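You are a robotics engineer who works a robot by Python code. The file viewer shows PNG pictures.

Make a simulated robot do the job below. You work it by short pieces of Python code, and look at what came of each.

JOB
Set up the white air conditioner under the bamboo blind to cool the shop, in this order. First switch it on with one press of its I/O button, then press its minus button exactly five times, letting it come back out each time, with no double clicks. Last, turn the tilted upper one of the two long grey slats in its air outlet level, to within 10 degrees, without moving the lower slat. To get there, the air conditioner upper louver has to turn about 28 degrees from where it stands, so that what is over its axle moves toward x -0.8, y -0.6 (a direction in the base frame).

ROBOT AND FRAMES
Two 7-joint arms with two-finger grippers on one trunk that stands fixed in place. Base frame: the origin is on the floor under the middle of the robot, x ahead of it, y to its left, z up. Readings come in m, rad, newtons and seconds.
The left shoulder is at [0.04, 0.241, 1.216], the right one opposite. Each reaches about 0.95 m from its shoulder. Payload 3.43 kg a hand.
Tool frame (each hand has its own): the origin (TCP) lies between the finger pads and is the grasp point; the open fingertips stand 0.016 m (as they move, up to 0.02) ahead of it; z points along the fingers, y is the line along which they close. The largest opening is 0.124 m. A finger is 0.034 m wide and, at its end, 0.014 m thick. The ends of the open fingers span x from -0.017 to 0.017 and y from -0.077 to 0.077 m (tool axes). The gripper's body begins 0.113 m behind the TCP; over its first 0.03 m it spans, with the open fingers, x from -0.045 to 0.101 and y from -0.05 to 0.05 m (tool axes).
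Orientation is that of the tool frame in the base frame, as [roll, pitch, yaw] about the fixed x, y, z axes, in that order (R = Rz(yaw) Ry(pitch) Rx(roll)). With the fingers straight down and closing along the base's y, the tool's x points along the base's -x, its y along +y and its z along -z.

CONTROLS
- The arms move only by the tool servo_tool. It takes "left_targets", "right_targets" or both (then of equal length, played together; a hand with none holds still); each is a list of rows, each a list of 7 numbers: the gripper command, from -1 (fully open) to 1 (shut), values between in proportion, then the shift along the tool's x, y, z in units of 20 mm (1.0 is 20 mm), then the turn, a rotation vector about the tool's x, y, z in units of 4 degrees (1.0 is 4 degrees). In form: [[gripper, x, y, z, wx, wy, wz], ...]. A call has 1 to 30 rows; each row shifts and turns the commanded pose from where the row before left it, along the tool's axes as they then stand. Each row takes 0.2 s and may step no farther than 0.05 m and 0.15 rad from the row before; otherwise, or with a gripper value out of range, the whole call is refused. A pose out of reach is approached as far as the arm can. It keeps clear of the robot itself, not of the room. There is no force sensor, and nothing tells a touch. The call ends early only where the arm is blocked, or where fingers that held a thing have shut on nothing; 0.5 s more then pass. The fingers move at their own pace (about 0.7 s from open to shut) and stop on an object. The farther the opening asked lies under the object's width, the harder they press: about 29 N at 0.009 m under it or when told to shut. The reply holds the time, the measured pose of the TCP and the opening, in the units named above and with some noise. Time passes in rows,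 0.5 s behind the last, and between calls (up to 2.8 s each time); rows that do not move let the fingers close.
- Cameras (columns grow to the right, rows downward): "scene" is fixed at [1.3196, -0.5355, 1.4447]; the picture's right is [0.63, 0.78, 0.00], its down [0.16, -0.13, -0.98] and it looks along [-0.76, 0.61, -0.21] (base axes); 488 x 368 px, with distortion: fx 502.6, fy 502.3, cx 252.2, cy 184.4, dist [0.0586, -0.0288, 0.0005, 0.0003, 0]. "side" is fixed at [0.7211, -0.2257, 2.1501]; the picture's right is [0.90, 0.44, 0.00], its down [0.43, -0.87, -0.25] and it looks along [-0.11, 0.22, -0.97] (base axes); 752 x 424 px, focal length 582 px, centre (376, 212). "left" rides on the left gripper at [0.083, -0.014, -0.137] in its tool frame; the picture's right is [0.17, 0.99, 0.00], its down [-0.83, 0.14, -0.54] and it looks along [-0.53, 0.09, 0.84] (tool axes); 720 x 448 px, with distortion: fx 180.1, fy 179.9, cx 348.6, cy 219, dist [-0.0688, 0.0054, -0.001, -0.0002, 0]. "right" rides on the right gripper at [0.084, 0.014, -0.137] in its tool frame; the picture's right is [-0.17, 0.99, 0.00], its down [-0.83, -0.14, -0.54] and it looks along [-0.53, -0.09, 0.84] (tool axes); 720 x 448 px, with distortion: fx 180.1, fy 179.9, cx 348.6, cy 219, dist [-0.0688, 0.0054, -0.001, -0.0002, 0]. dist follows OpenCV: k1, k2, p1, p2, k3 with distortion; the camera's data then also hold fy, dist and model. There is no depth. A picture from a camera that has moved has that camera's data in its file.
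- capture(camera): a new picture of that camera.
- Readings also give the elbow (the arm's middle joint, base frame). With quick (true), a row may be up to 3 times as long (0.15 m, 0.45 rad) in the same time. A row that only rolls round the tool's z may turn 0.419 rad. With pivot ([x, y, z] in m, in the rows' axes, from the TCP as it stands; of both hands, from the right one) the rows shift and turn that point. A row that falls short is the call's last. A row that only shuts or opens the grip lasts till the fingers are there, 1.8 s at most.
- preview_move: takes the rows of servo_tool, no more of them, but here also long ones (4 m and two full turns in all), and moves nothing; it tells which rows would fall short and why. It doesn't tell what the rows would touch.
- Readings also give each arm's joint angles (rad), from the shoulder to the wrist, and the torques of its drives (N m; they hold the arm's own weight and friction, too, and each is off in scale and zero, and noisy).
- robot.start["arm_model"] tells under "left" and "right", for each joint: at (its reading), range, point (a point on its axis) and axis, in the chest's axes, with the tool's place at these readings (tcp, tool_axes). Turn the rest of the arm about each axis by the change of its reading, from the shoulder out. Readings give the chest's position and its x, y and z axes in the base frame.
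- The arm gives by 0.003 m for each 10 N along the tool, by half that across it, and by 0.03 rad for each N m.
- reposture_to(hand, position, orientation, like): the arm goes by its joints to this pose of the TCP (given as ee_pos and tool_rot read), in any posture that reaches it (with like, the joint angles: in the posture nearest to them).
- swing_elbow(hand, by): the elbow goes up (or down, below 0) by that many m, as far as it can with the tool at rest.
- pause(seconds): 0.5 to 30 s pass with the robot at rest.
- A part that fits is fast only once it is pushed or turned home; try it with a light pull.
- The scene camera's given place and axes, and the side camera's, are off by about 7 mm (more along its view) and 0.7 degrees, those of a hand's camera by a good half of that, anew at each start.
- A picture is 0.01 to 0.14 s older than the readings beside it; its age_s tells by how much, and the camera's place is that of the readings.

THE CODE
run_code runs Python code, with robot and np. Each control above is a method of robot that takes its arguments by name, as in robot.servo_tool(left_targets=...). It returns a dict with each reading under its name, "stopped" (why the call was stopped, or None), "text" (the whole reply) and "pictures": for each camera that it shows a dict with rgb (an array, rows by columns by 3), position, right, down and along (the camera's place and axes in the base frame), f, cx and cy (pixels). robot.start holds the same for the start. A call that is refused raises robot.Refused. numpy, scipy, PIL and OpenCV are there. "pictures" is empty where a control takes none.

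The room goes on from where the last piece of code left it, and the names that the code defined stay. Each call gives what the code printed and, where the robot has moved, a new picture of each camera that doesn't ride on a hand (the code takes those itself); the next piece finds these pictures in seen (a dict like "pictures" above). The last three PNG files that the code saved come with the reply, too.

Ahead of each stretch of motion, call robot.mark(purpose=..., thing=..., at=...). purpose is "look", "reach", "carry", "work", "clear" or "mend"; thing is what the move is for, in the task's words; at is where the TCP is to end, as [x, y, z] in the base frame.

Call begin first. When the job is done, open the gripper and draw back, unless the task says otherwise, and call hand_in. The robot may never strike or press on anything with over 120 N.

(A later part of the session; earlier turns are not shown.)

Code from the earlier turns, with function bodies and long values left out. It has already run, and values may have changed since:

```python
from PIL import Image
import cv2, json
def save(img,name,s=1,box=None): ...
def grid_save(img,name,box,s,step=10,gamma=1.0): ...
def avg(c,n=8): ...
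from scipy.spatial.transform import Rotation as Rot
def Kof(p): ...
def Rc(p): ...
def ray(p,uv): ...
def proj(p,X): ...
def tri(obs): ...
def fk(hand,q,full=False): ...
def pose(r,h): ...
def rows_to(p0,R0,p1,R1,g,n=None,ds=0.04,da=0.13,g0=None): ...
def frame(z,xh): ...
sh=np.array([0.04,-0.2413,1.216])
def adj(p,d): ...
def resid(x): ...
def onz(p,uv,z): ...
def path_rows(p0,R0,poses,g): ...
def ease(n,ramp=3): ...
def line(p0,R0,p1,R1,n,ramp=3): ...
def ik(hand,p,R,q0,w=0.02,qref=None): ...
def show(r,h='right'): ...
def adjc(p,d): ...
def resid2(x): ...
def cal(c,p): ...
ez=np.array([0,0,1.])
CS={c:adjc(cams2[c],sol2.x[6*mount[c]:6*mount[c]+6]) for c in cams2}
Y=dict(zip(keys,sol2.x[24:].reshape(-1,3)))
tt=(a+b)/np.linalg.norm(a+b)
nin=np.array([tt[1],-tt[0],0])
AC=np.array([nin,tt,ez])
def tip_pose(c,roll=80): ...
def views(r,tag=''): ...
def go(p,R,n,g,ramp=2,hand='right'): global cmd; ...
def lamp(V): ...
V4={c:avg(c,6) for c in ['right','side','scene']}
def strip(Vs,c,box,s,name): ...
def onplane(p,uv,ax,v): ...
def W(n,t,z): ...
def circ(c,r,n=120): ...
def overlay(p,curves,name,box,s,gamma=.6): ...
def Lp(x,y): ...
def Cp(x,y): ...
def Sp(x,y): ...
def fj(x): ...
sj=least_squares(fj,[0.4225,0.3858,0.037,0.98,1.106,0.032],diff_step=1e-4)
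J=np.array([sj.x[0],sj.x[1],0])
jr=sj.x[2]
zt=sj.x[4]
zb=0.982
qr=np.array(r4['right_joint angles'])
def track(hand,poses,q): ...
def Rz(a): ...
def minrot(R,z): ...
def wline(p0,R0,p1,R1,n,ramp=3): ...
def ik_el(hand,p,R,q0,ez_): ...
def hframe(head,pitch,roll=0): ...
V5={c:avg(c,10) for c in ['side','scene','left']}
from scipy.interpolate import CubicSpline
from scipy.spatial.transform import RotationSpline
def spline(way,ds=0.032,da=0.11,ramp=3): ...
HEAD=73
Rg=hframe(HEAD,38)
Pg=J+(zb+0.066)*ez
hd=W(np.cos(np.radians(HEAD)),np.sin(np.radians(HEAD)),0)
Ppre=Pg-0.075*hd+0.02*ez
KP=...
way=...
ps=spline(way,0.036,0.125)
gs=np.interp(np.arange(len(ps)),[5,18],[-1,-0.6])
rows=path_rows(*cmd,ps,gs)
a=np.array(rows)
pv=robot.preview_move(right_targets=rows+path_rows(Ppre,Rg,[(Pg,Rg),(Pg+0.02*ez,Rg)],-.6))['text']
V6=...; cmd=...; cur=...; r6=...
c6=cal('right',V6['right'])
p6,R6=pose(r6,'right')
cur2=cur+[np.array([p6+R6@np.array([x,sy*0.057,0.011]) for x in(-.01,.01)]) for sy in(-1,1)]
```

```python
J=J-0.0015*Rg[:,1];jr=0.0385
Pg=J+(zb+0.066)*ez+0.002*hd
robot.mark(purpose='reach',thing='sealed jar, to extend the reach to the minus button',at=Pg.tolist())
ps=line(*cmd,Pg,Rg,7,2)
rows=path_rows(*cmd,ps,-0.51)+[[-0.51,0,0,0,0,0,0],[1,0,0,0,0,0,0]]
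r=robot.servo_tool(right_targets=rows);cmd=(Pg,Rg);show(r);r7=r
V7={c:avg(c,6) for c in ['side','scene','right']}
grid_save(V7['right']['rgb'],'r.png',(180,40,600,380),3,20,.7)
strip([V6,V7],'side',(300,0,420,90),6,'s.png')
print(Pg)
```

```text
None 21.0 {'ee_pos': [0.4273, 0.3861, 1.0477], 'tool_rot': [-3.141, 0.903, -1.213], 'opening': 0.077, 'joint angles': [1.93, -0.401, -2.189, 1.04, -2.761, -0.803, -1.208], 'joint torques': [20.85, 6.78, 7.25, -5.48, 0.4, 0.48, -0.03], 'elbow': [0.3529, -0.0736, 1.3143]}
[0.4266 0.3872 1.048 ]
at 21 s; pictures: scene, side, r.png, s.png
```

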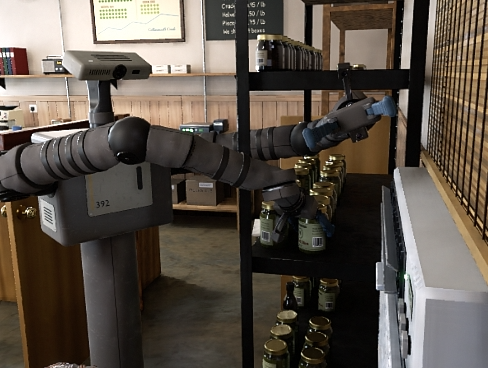

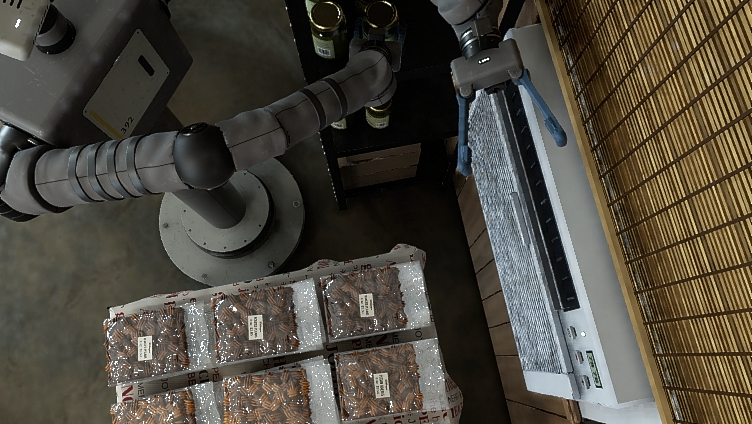

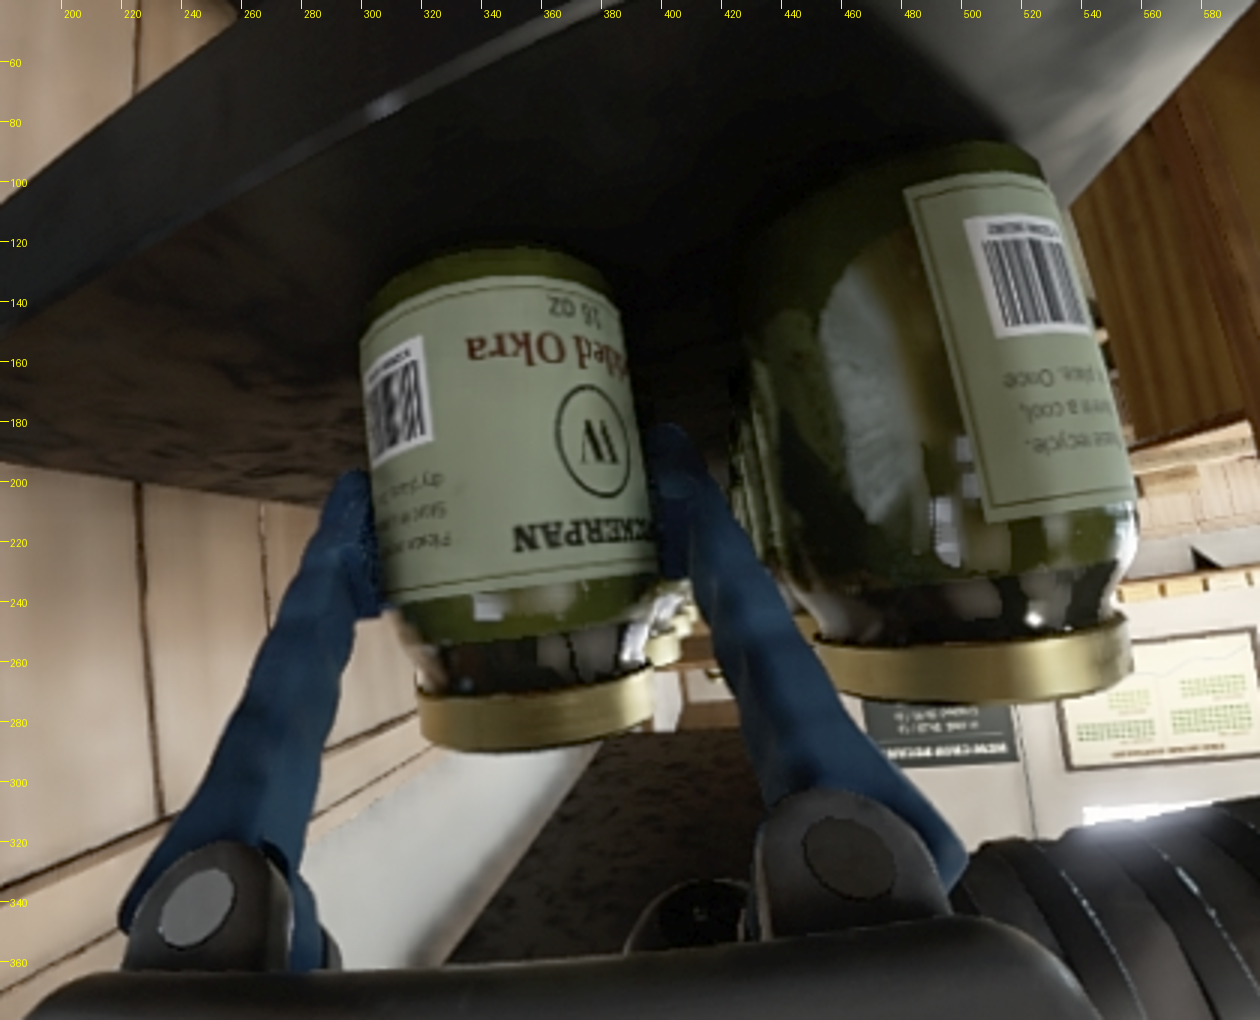

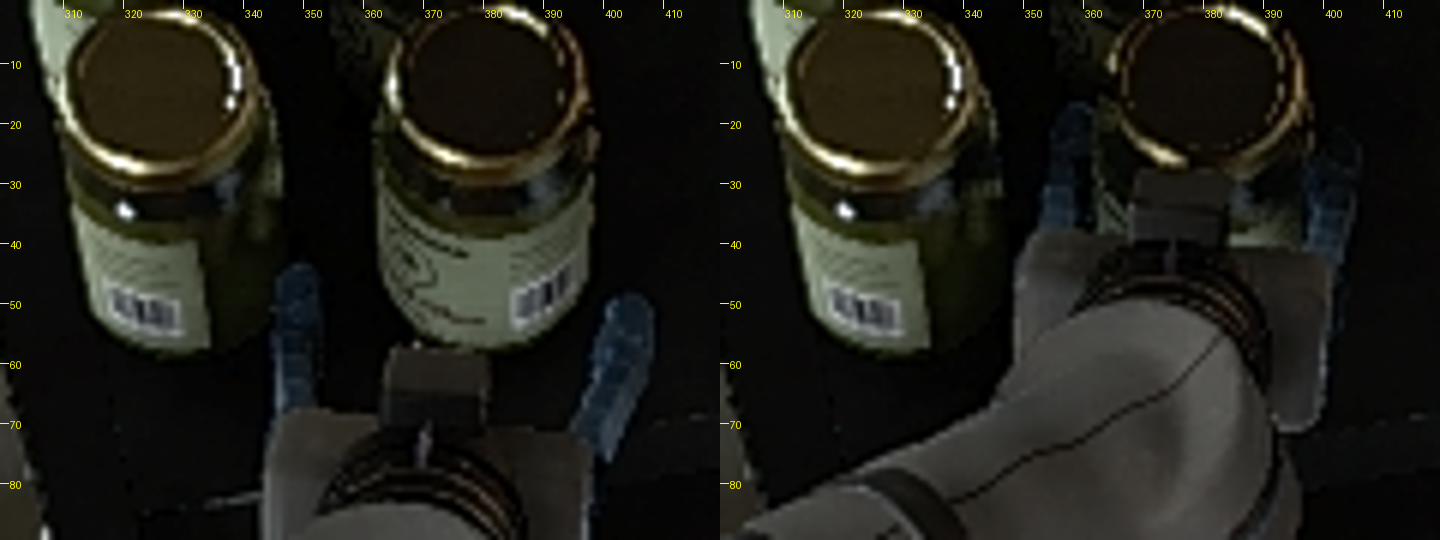

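```python
robot.mark(purpose='carry',thing='sealed jar, to the minus button',at=(Pg+0.005*ez).tolist())
r=go(Pg+0.005*ez-0.001*hd,Rg,2,1,0);r8=r
V8={c:avg(c,6) for c in ['side','scene','right']}
def shift(a,b,box):
    A=cv2.cvtColor(a['rgb'],cv2.COLOR_RGB2GRAY);B=cv2.cvtColor(b['rgb'],cv2.COLOR_RGB2GRAY)
    c=np.float32([[[(box[0]+box[2])/2,(box[1]+box[3])/2]]])
    q,s,e=cv2.calcOpticalFlowPyrLK(A,B,c,None,winSize=(box[2]-box[0],box[3]-box[1]),maxLevel=1);return (q-c)[0,0]
print('scene jar',shift(V7['scene'],V8['scene'],(310,236,324,250)),'hand: jar',shift(V7['right'],V8['right'],(335,140,385,200)),'neighbour',shift(V7['right'],V8['right'],(495,105,540,155)))
strip([V7,V8],'scene',(250,190,340,270),8,'c.png');strip([V7,V8],'right',(270,70,570,310),2.5,'r.png')
```

```text
None 22.0 {'ee_pos': [0.4273, 0.3863, 1.0517], 'tool_rot': [3.14, 0.901, -1.213], 'opening': 0.077, 'joint angles': [1.937, -0.405, -2.187, 1.035, -2.759, -0.813, -1.199], 'joint torques': [24.05, 8.94, 10.48, -7.22, 1.29, 0.81, -0.03], 'elbow': [0.353, -0.0734, 1.3174]}
scene jar [ 0.0665 -1.5104] hand: jar [ 0.0062 -0.014 ] neighbour [-0.325  -6.0501]
at 22 s; pictures: scene, side, c.png, r.png
```

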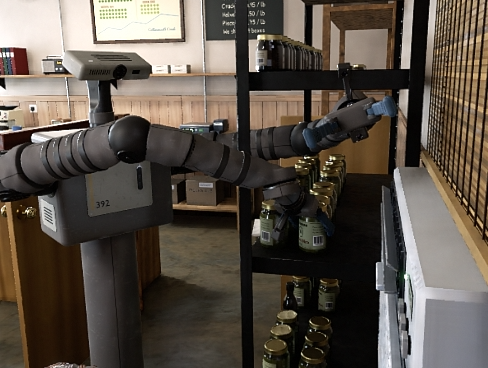

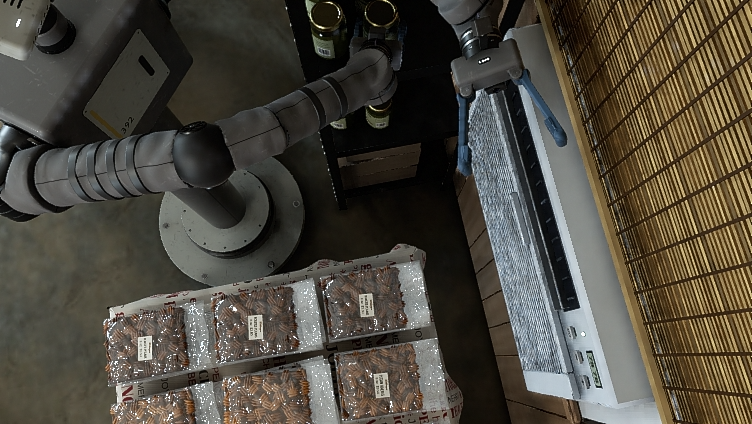

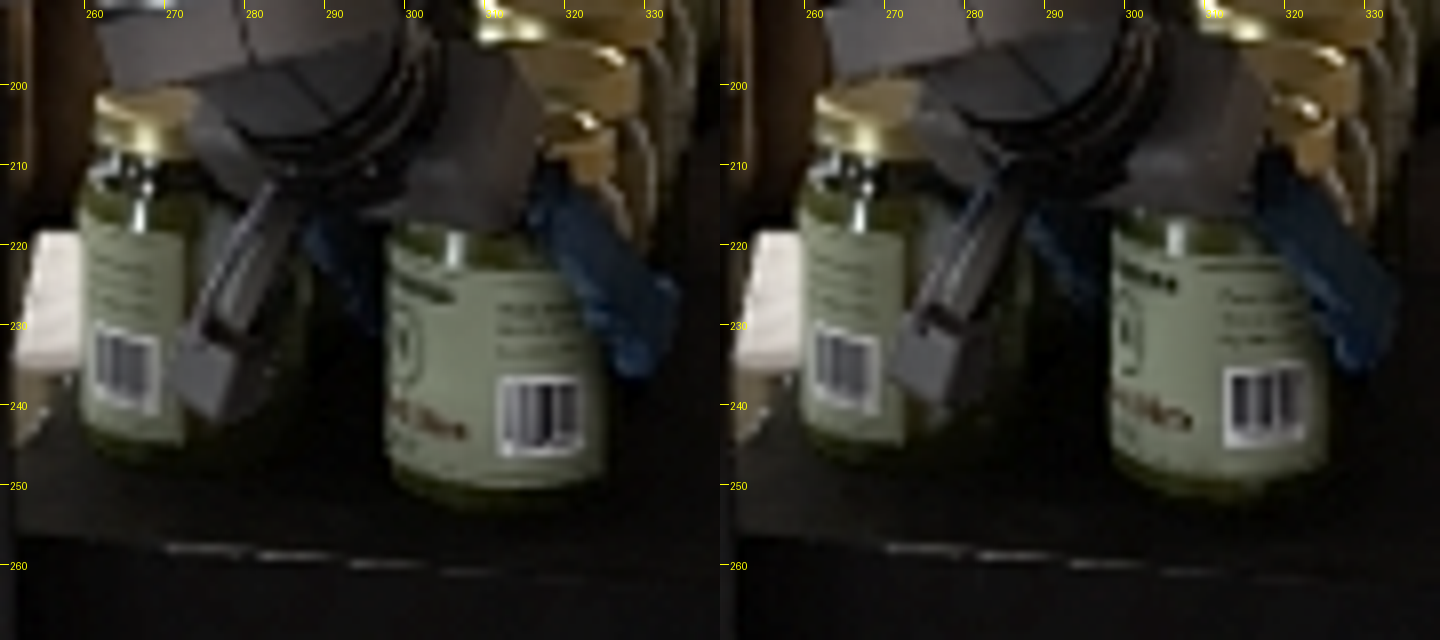

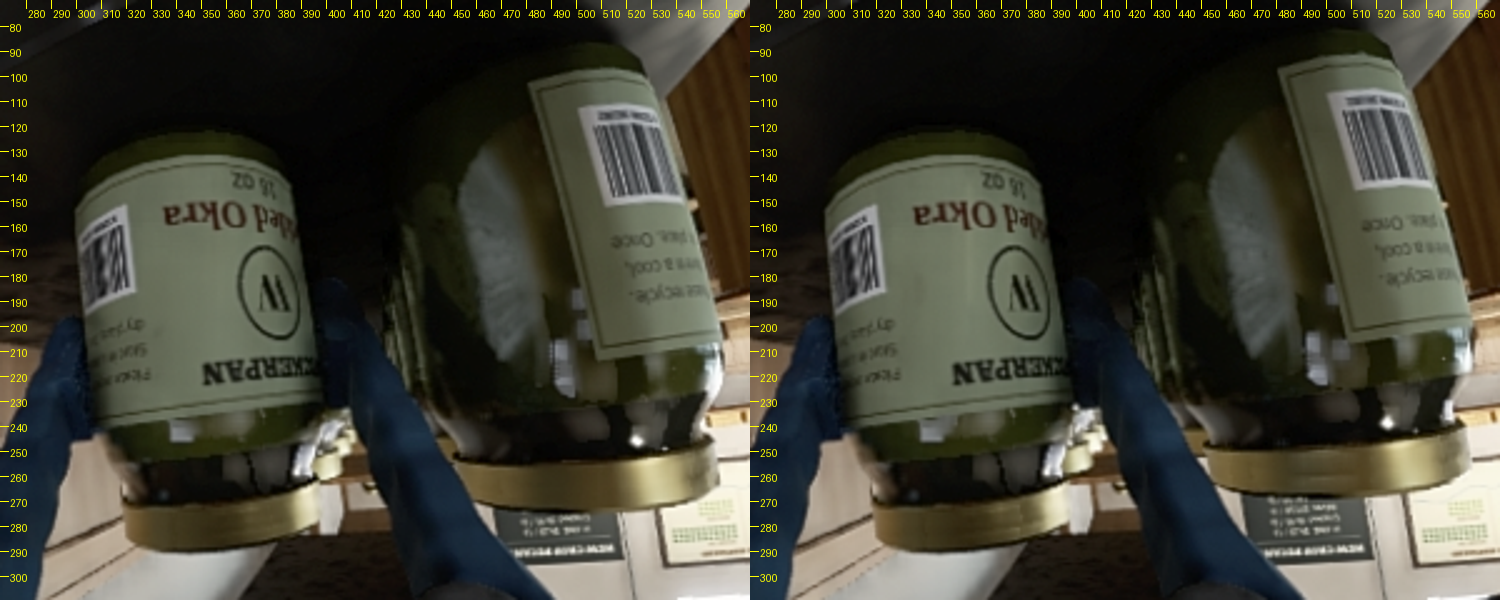

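```python
p7,R7=pose(r7,'right')
prof=[(0.984,0.02),(0.984,0.033),(0.9855,0.0365),(0.989,0.0385)]+[(z,0.0385) for z in np.arange(0.992,1.07,0.004)]+[(1.09,0.033),(1.105,0.033)]
JW=np.vstack([circ(J+z*ez,rr,180) for z,rr in prof]);JT=(JW-p7)@R7
Rm=hframe(-24,8)
Q=JT@Rm.T@AC.T;i=Q[:,0].argmax();rim=JT[i];print('rim',rim,Q[i])
Pm=Y['minus']-0.001*ez-Rm@rim
Q=(Pm+JT@Rm.T)@AC.T
for k in ['io','minus','plus']:
    c=AC@Y[k];m=(abs(Q[:,1]-c[1])<0.012)&(abs(Q[:,2]-c[2])<0.012);print(k,c[0]-Q[m,0].max() if m.any() else None)
print('wrist dist pressed',np.linalg.norm(Pm+0.007*nin-.245*Rm[:,2]-sh),((Pm+KP*[1,.7,1]@Rm.T)@AC.T)[:4])
Pm0=Pm-0.02*nin
way=[cmd,(Pg-0.05*hd+0.022*ez,Rg),(Pg-0.15*hd+0.035*ez+0.012*nin,hframe(HEAD-7,36)),(W(0.565,-0.34,1.125),hframe(33,26)),(W(0.62,-0.59,1.185),hframe(-12,12)),(Pm0,Rm)]
ps=spline(way,0.033,0.11);print(len(ps))
qr=np.array(r8['right_joint angles'])
for (p,R),(q,e1,e2) in zip(ps,track('right',ps,qr)):
    k=(p+JT@R.T)@AC.T;pts=fk('right',q,True)[2]
    print((AC@p).round(3),'jar',k.min(0).round(3),k.max(0).round(3),'wr',(AC@pts[5]).round(3),q.round(2))
rows=path_rows(*cmd,ps,1)
print(robot.preview_move(right_targets=rows[:30] if len(rows)>29 else rows+path_rows(Pm0,Rm,[(Pm+0.008*nin,Rm)],1))['text'])
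```

```text
rim [0.0252 0.0174 0.0628] [ 0.0607 -0.008  -0.0337]
io 0.014008878532107638
minus 1.1102230246251565e-16
plus 0.012869987451299747
wrist dist pressed 0.6934495361290405 [[ 0.6899 -0.7263  1.2139]
 [ 0.7337 -0.6278  1.2139]
 [ 0.6856 -0.7244  1.1803]
 [ 0.7294 -0.6259  1.1803]]
27
[0.572 0.04  1.056] jar [0.532 0.001 0.992] [0.61  0.078 1.113] wr [ 0.515 -0.144  1.207] [ 1.95 -0.38 -2.18  1.07 -2.76 -0.8  -1.21]
[0.567 0.026 1.061] jar [ 0.528 -0.013  0.998] [0.605 0.064 1.119] wr [ 0.511 -0.159  1.212] [ 1.96 -0.34 -2.18  1.1  -2.76 -0.81 -1.22]
[0.561 0.004 1.069] jar [ 0.522 -0.035  1.005] [0.599 0.043 1.126] wr [ 0.504 -0.18   1.22 ] [ 1.98 -0.29 -2.18  1.15 -2.76 -0.81 -1.23]
[ 0.553 -0.026  1.076] jar [ 0.514 -0.065  1.012] [0.591 0.013 1.133] wr [ 0.493 -0.21   1.225] [ 2.   -0.21 -2.18  1.23 -2.76 -0.8  -1.25]
[ 0.547 -0.056  1.08 ] jar [ 0.508 -0.096  1.015] [ 0.585 -0.017  1.138] wr [ 0.479 -0.24   1.227] [ 2.01 -0.13 -2.18  1.3  -2.77 -0.76 -1.28]
[ 0.543 -0.088  1.082] jar [ 0.503 -0.128  1.017] [ 0.582 -0.048  1.141] wr [ 0.465 -0.27   1.227] [ 2.02 -0.05 -2.19  1.36 -2.77 -0.72 -1.3 ]
[ 0.541 -0.119  1.085] jar [ 0.501 -0.159  1.02 ] [ 0.58  -0.079  1.144] wr [ 0.452 -0.298  1.227] [ 2.03  0.02 -2.2   1.41 -2.77 -0.68 -1.33]
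[ 0.541 -0.15   1.089] jar [ 0.501 -0.191  1.023] [ 0.581 -0.109  1.149] wr [ 0.44  -0.326  1.227] [ 2.03  0.08 -2.21  1.45 -2.77 -0.65 -1.34]
[ 0.543 -0.182  1.094] jar [ 0.503 -0.222  1.027] [ 0.584 -0.139  1.154] wr [ 0.429 -0.352  1.227] [ 2.03  0.14 -2.22  1.47 -2.77 -0.61 -1.36]
[ 0.546 -0.213  1.099] jar [ 0.506 -0.253  1.032] [ 0.588 -0.169  1.159] wr [ 0.419 -0.377  1.228] [ 2.03  0.2  -2.23  1.48 -2.77 -0.58 -1.37]
[ 0.551 -0.243  1.104] jar [ 0.51  -0.284  1.037] [ 0.593 -0.2    1.165] wr [ 0.41  -0.4    1.229] [ 2.03  0.25 -2.24  1.49 -2.77 -0.54 -1.38]
[ 0.555 -0.274  1.11 ] jar [ 0.514 -0.315  1.042] [ 0.599 -0.23   1.172] wr [ 0.4   -0.422  1.23 ] [ 2.03  0.29 -2.24  1.5  -2.76 -0.5  -1.39]
[ 0.56  -0.305  1.117] jar [ 0.518 -0.346  1.048] [ 0.606 -0.261  1.179] wr [ 0.391 -0.441  1.231] [ 2.03  0.34 -2.24  1.5  -2.76 -0.44 -1.4 ]
[ 0.565 -0.337  1.124] jar [ 0.521 -0.377  1.055] [ 0.612 -0.292  1.187] wr [ 0.381 -0.458  1.232] [ 2.03  0.38 -2.24  1.51 -2.76 -0.38 -1.42]
[ 0.568 -0.368  1.132] jar [ 0.523 -0.409  1.062] [ 0.618 -0.323  1.195] wr [ 0.372 -0.473  1.233] [ 2.02  0.42 -2.23  1.52 -2.76 -0.3  -1.44]
[ 0.572 -0.399  1.139] jar [ 0.525 -0.44   1.069] [ 0.623 -0.355  1.203] wr [ 0.363 -0.486  1.234] [ 2.02  0.46 -2.22  1.52 -2.77 -0.21 -1.46]
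[ 0.576 -0.431  1.147] jar [ 0.527 -0.471  1.076] [ 0.629 -0.387  1.211] wr [ 0.357 -0.496  1.235] [ 2.    0.49 -2.19  1.53 -2.78 -0.12 -1.49]
[ 0.58  -0.462  1.155] jar [ 0.53  -0.501  1.084] [ 0.635 -0.42   1.22 ] wr [ 0.353 -0.505  1.236] [ 1.99  0.52 -2.17  1.52 -2.8  -0.02 -1.51]
[ 0.586 -0.492  1.163] jar [ 0.534 -0.531  1.091] [ 0.642 -0.452  1.228] wr [ 0.353 -0.513  1.236] [ 1.96  0.53 -2.13  1.5  -2.83  0.07 -1.53]
[ 0.593 -0.522  1.17 ] jar [ 0.54  -0.56   1.098] [ 0.651 -0.483  1.235] wr [ 0.357 -0.521  1.236] [ 1.94  0.54 -2.1   1.46 -2.86  0.16 -1.54]
[ 0.603 -0.551  1.177] jar [ 0.548 -0.591  1.105] [ 0.661 -0.511  1.242] wr [ 0.366 -0.528  1.236] [ 1.9   0.53 -2.06  1.41 -2.86  0.23 -1.57]
[ 0.614 -0.579  1.183] jar [ 0.559 -0.621  1.11 ] [ 0.674 -0.539  1.248] wr [ 0.379 -0.537  1.236] [ 1.86  0.5  -2.01  1.33 -2.86  0.29 -1.61]
[ 0.629 -0.606  1.188] jar [ 0.574 -0.65   1.116] [ 0.689 -0.565  1.254] wr [ 0.396 -0.546  1.236] [ 1.82  0.46 -1.98  1.22 -2.86  0.32 -1.64]
[ 0.647 -0.632  1.193] jar [ 0.591 -0.678  1.12 ] [ 0.707 -0.59   1.259] wr [ 0.417 -0.556  1.235] [ 1.8   0.39 -1.97  1.08 -2.86  0.32 -1.63]
[ 0.661 -0.651  1.196] jar [ 0.605 -0.699  1.124] [ 0.721 -0.608  1.262] wr [ 0.435 -0.563  1.234] [ 1.77  0.33 -1.98  0.95 -2.84  0.31 -1.63]
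[ 0.67  -0.663  1.198] jar [ 0.614 -0.712  1.126] [ 0.731 -0.619  1.264] wr [ 0.447 -0.568  1.234] [ 1.76  0.27 -1.99  0.84 -2.81  0.29 -1.63]
[ 0.675 -0.67   1.199] jar [ 0.619 -0.719  1.127] [ 0.736 -0.625  1.265] wr [ 0.454 -0.571  1.233] [ 1.75  0.24 -2.    0.78 -2.79  0.27 -1.63]
every row is in reach
at 22 s; pictures: scene, side
```

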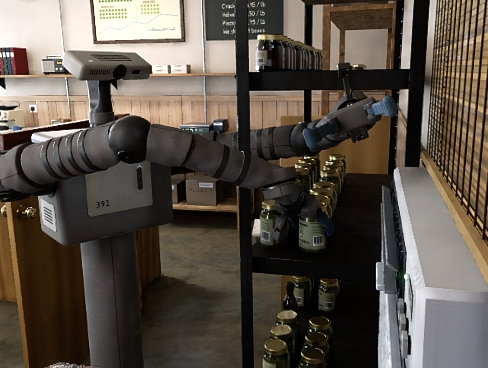

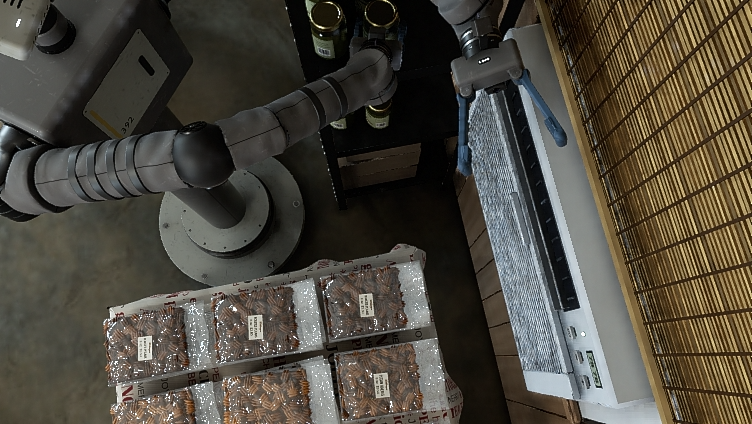

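```python
carry_way=way
robot.mark(purpose='carry',thing='sealed jar, to the minus button',at=Pm0.tolist())
r=robot.servo_tool(right_targets=rows);cmd=(Pm0,Rm);show(r);r9=r
V9={c:avg(c,6) for c in ['side','scene','right','left']}
p9,R9=pose(r,'right');print(AC@(p9-Pm0),Rot.from_matrix(Rm@R9.T).as_rotvec())
print('jar in hand',shift(V7['right'],V9['right'],(335,140,385,200)))
def hull_overlay(p,pts,name,box,s,extra=[]):
    uv=proj(p,pts);h=cv2.convexHull(uv.astype(np.float32),returnPoints=False)[:,0]
    overlay(p,[pts[np.r_[h,h[0]]]]+extra,name,box,s,.7)
JP=p9+JT@R9.T
hull_overlay(cal('scene',V9['scene']),JP,'c.png',(270,220,440,368),7)
hull_overlay(cal('side',V9['side']),JP,'s.png',(490,300,630,420),8)
grid_save(V9['right']['rgb'],'r.png',(180,40,600,380),3,20,.8)
```

```text
None 28.3 {'ee_pos': [0.9427, -0.1225, 1.1981], 'tool_rot': [3.138, 1.428, -2.909], 'opening': 0.077, 'joint angles': [1.674, 0.269, -1.784, 0.778, -2.684, 0.311, -1.957], 'joint torques': [36.11, -0.07, 10.52, -2.91, -0.72, -0.98, 0.0], 'elbow': [0.4009, -0.3099, 1.2451]}
[-0.001  -0.0006 -0.0012] [ 0.0002 -0.0032 -0.0018]
jar in hand [ -6.9258 -54.194 ]
at 28 s; pictures: scene, side, c.png, s.png, r.png
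```

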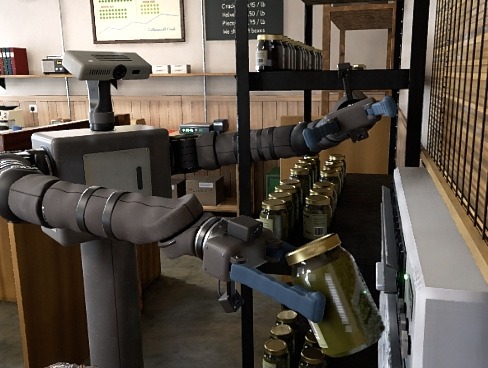

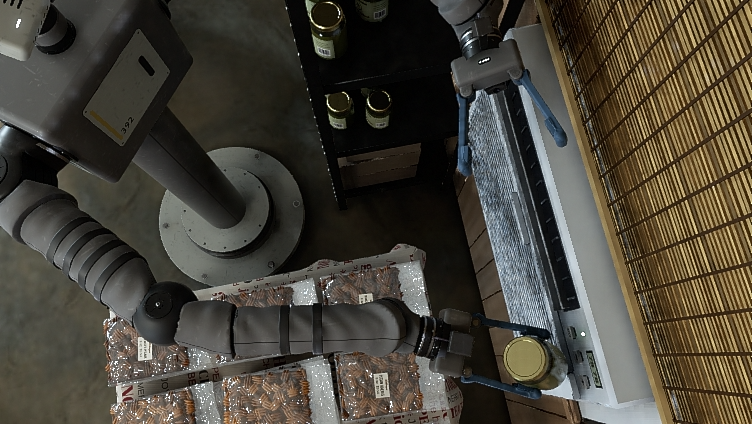

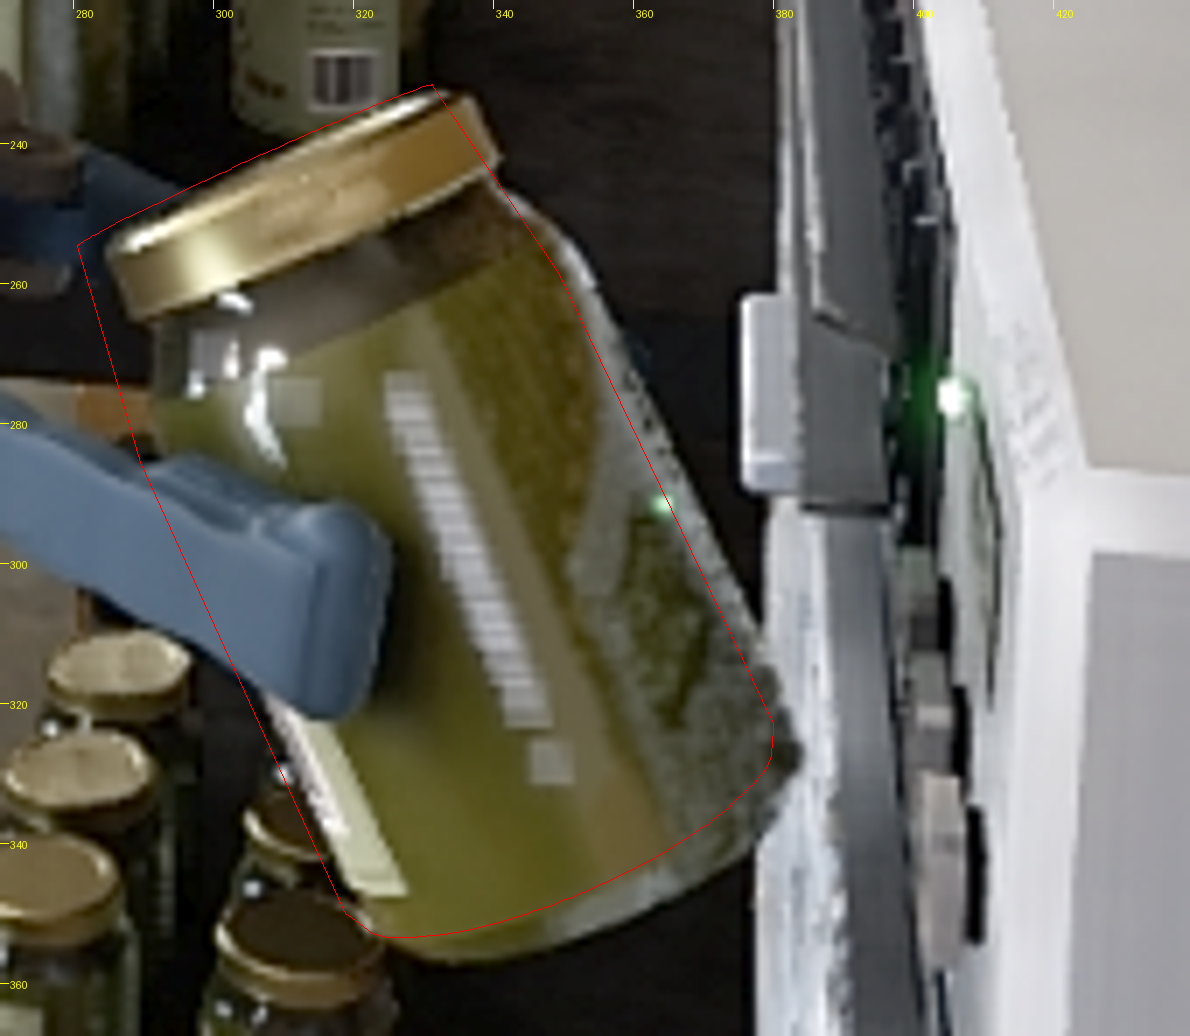

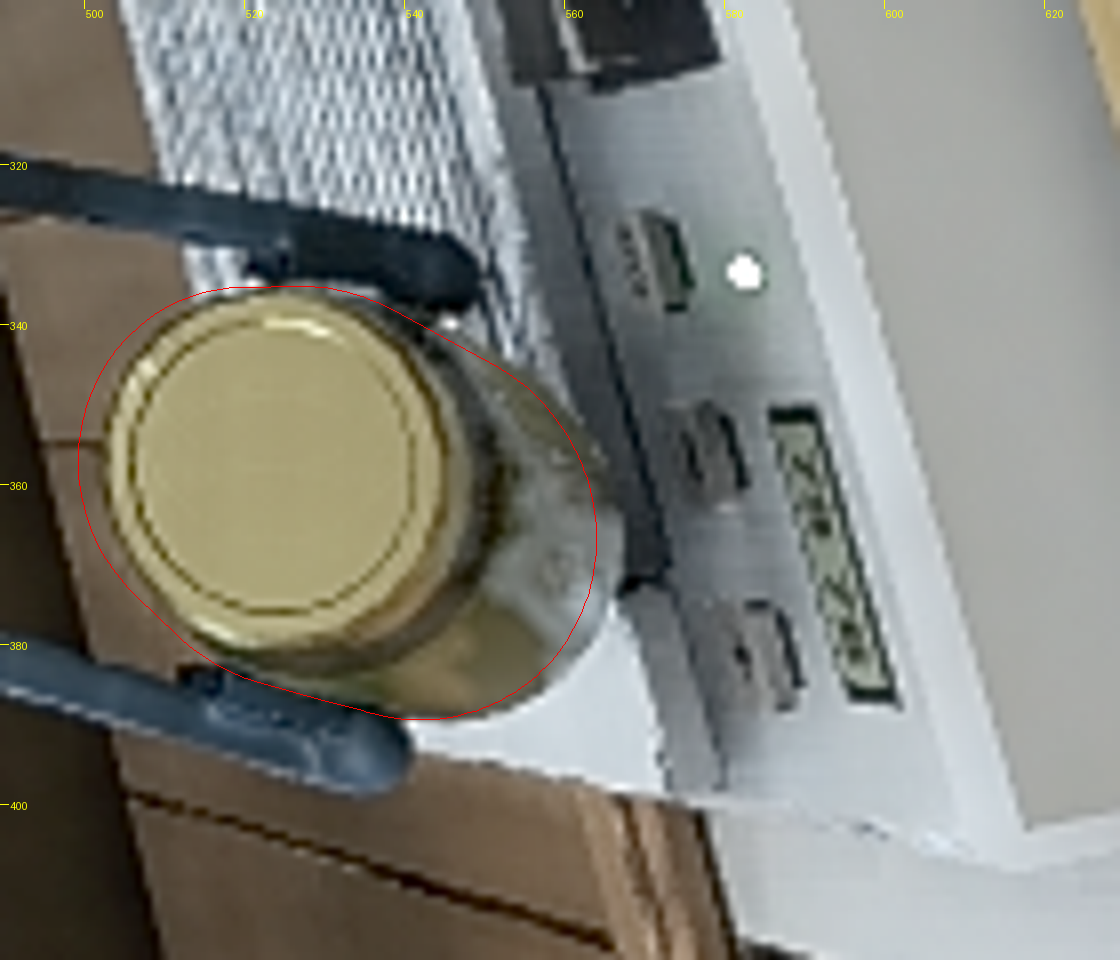

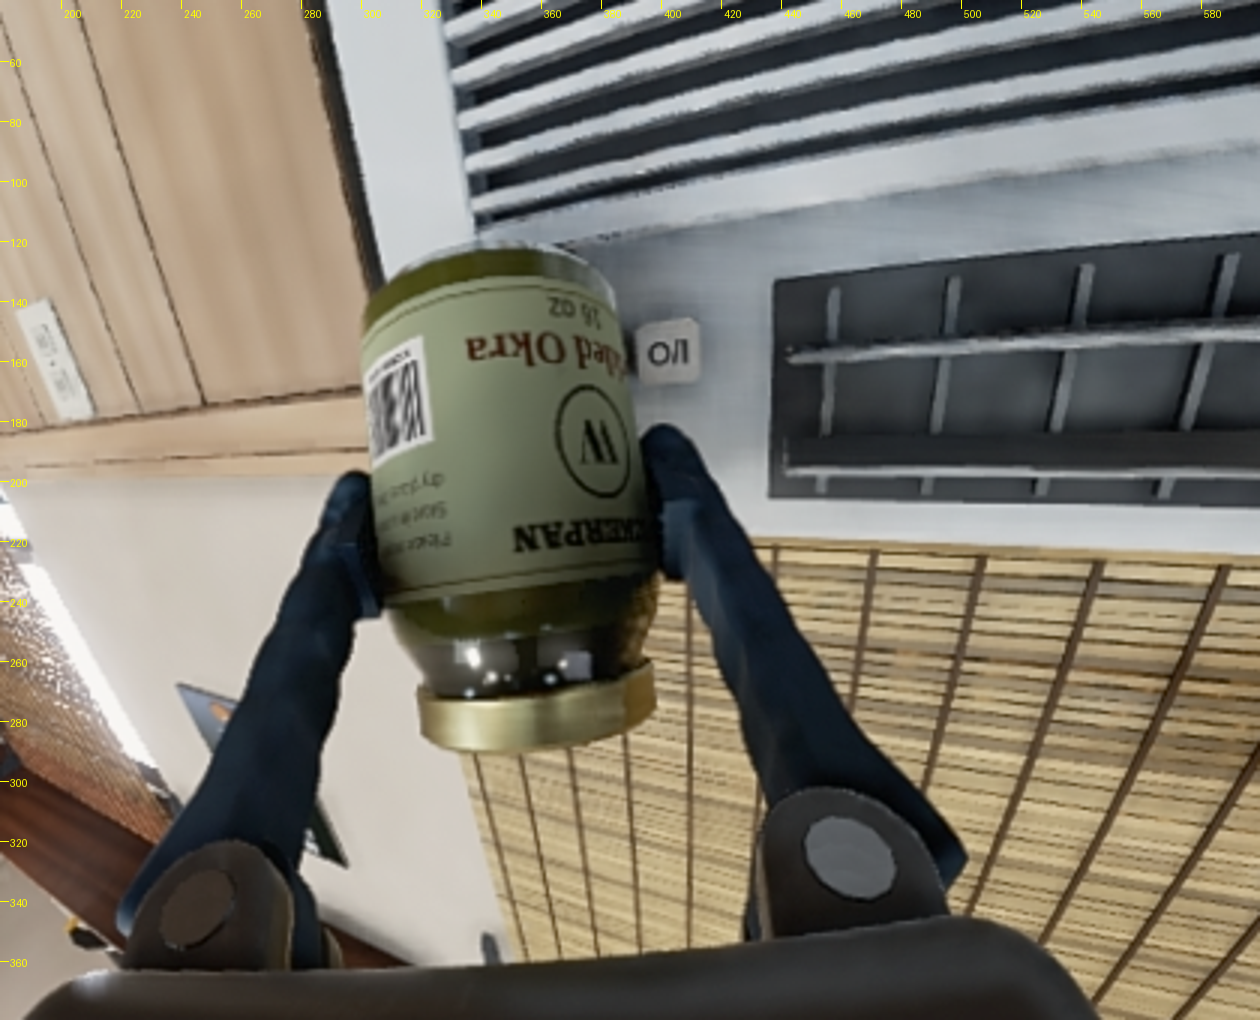

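```python
a=AC@onplane(CS['C'],(384.3,327),tt,Y['minus']@tt);b=AC@onplane(CS['C'],(399.5,323),tt,Y['minus']@tt);print(a,b,AC@Y['minus'])
gap=b[0]-a[0]
Pc=Pm0+gap*nin+(b[2]-a[2])*ez   # first touch
robot.mark(purpose='reach',thing='minus button',at=(Pc-0.007*nin).tolist())
r=go(Pc-0.007*nin,Rm,3,1,1);r10=r
V10={c:avg(c,6) for c in ['side','scene','right','left']}
def disp(p,s=12):
    n=0.7638;src=proj(p,[W(n,-0.665,1.229),W(n,-0.731,1.229),W(n,-0.731,1.191),W(n,-0.665,1.191)]).astype(np.float32)
    w,h=330,150
    return cv2.warpPerspective(p['rgb'],cv2.getPerspectiveTransform(src,np.float32([[0,0],[w,0],[w,h],[0,h]])),(w,h),flags=cv2.INTER_CUBIC)
Image.fromarray(np.hstack([disp(cal('side',V['side'])) for V in [V4,V6,V10]]+[disp(cal('left',V10['left']))])).save('d.png')
strip([V9,V10],'scene',(350,280,430,368),8,'c.png');strip([V9,V10],'side',(530,315,620,405),8,'s.png')
```

```text
[ 0.7397 -0.6777  1.1601] [ 0.7559 -0.6777  1.1669] [ 0.7559 -0.6777  1.1667]
None 29.3 {'ee_pos': [0.9514, -0.116, 1.2042], 'tool_rot': [3.138, 1.428, -2.909], 'opening': 0.077, 'joint angles': [1.695, 0.216, -1.843, 0.691, -2.559, 0.264, -1.997], 'joint torques': [36.21, -0.21, 9.86, -3.65, -0.76, -0.97, 0.03], 'elbow': [0.4004, -0.2889, 1.2518]}
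at 29 s; pictures: scene, side, d.png, c.png, s.png
```

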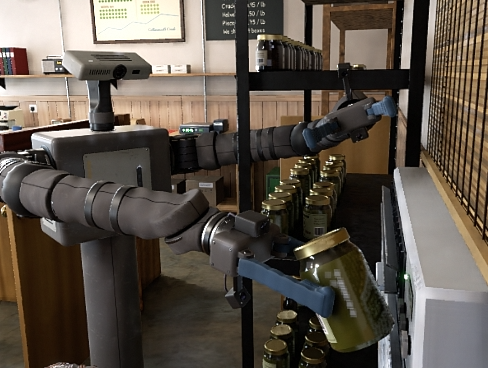

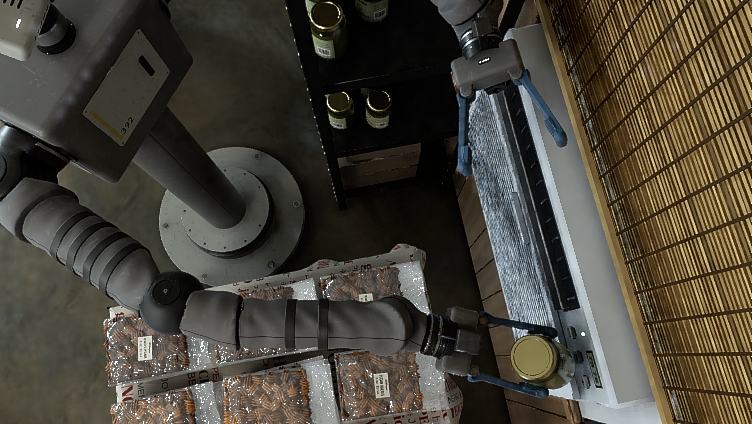

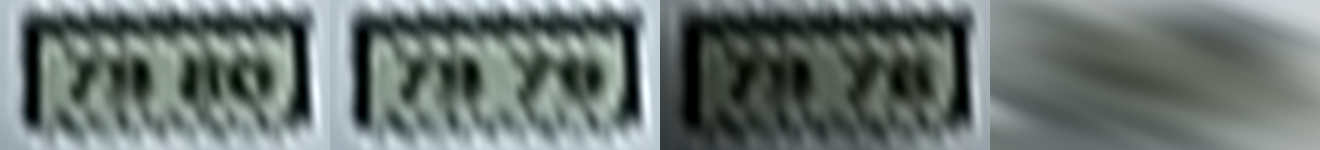

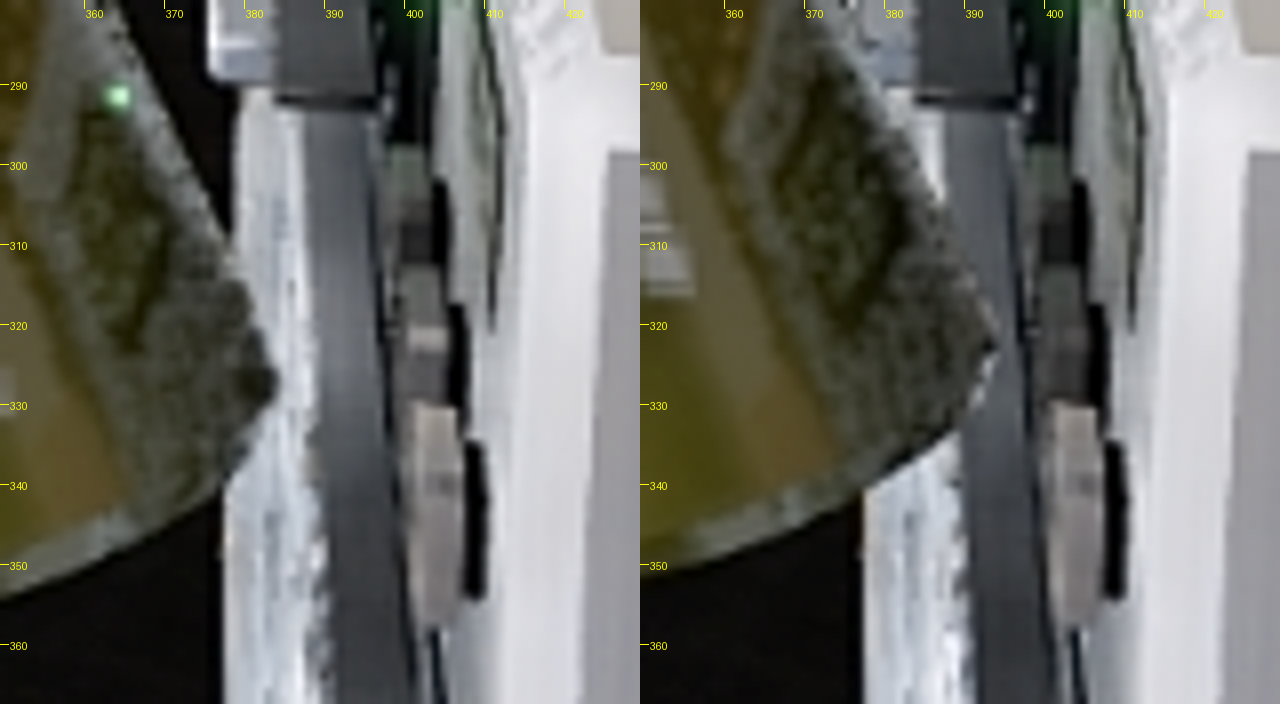

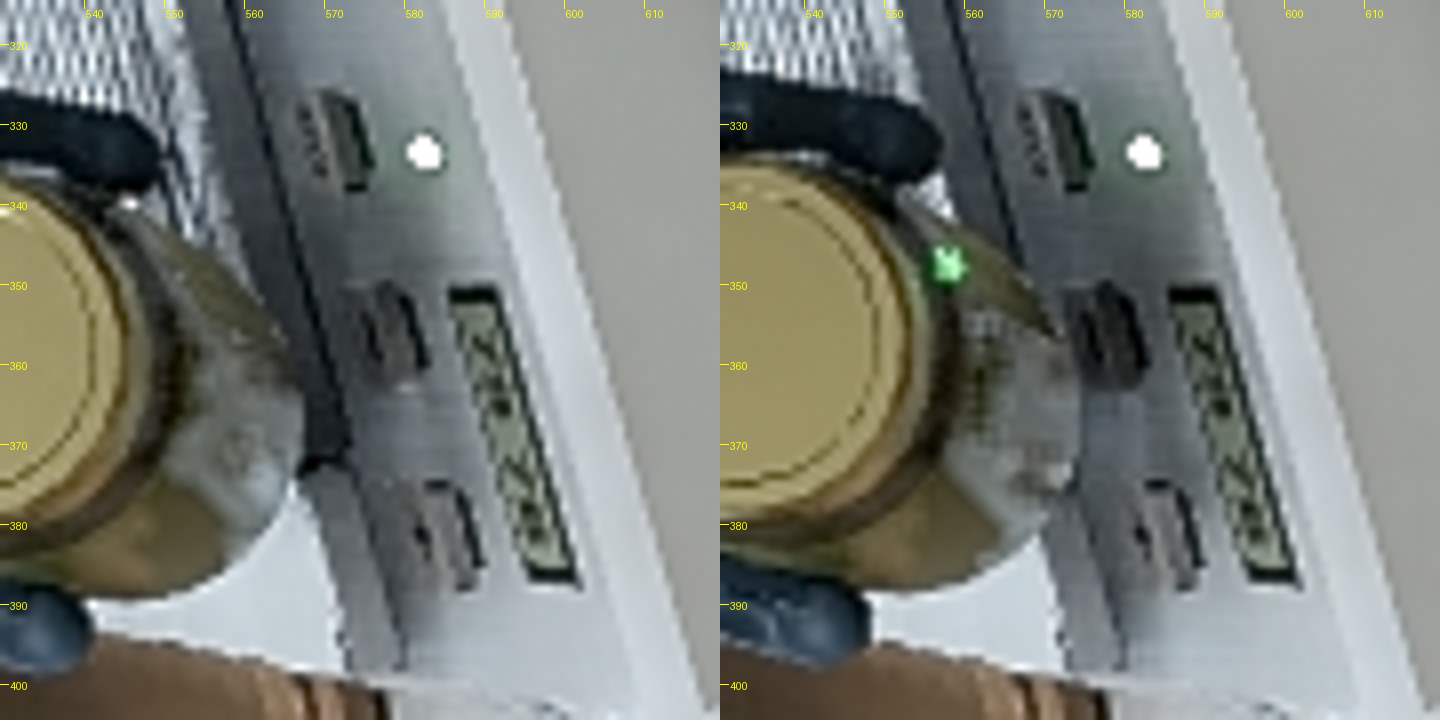

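```python
Pc=Pc+0.002*tt-0.0005*nin
Pin=Pc+0.0048*nin;Pout=Pc-0.007*nin
robot.mark(purpose='work',thing='minus button',at=Pin.tolist())
log=[]
def press():
    ra=go(Pin,Rm,3,1,0);Va={c:avg(c,4) for c in ['scene','side']}
    rb=go(Pout,Rm,2,1,0);Vb={c:avg(c,8) for c in ['scene','side','right']}
    log.append((ra,Va,rb,Vb));print('jar in hand',shift(V10['right'],Vb['right'],(335,140,385,200)))
press()
def nrm(a): return cv2.normalize(a,None,0,255,cv2.NORM_MINMAX)
def report():
    Image.fromarray(np.hstack([nrm(disp(cal('side',V['side']))) for V in [V10]+[l[3] for l in log]])).save('d.png')
    strip([log[-1][1],log[-1][3]],'scene',(350,280,430,368),8,'c.png');strip([log[-1][1],log[-1][3]],'side',(530,315,620,405),8,'s.png')
report()
```

```text
None 30.2 {'ee_pos': [0.9572, -0.108, 1.2057], 'tool_rot': [-3.139, 1.425, -2.903], 'opening': 0.077, 'joint angles': [1.702, 0.157, -1.904, 0.6, -2.431, 0.22, -2.042], 'joint torques': [36.37, -0.64, 8.33, -4.25, -0.49, -1.3, -0.01], 'elbow': [0.4041, -0.2696, 1.2488]}
None 31.1 {'ee_pos': [0.9501, -0.1153, 1.2048], 'tool_rot': [-3.137, 1.426, -2.901], 'opening': 0.077, 'joint angles': [1.695, 0.218, -1.836, 0.702, -2.578, 0.274, -1.991], 'joint torques': [35.34, 0.63, 10.01, -3.18, -0.74, -1.07, 0.05], 'elbow': [0.4024, -0.29, 1.25]}
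jar in hand [2.3279 2.1038]
at 31 s; pictures: scene, side, d.png, c.png, s.png
```

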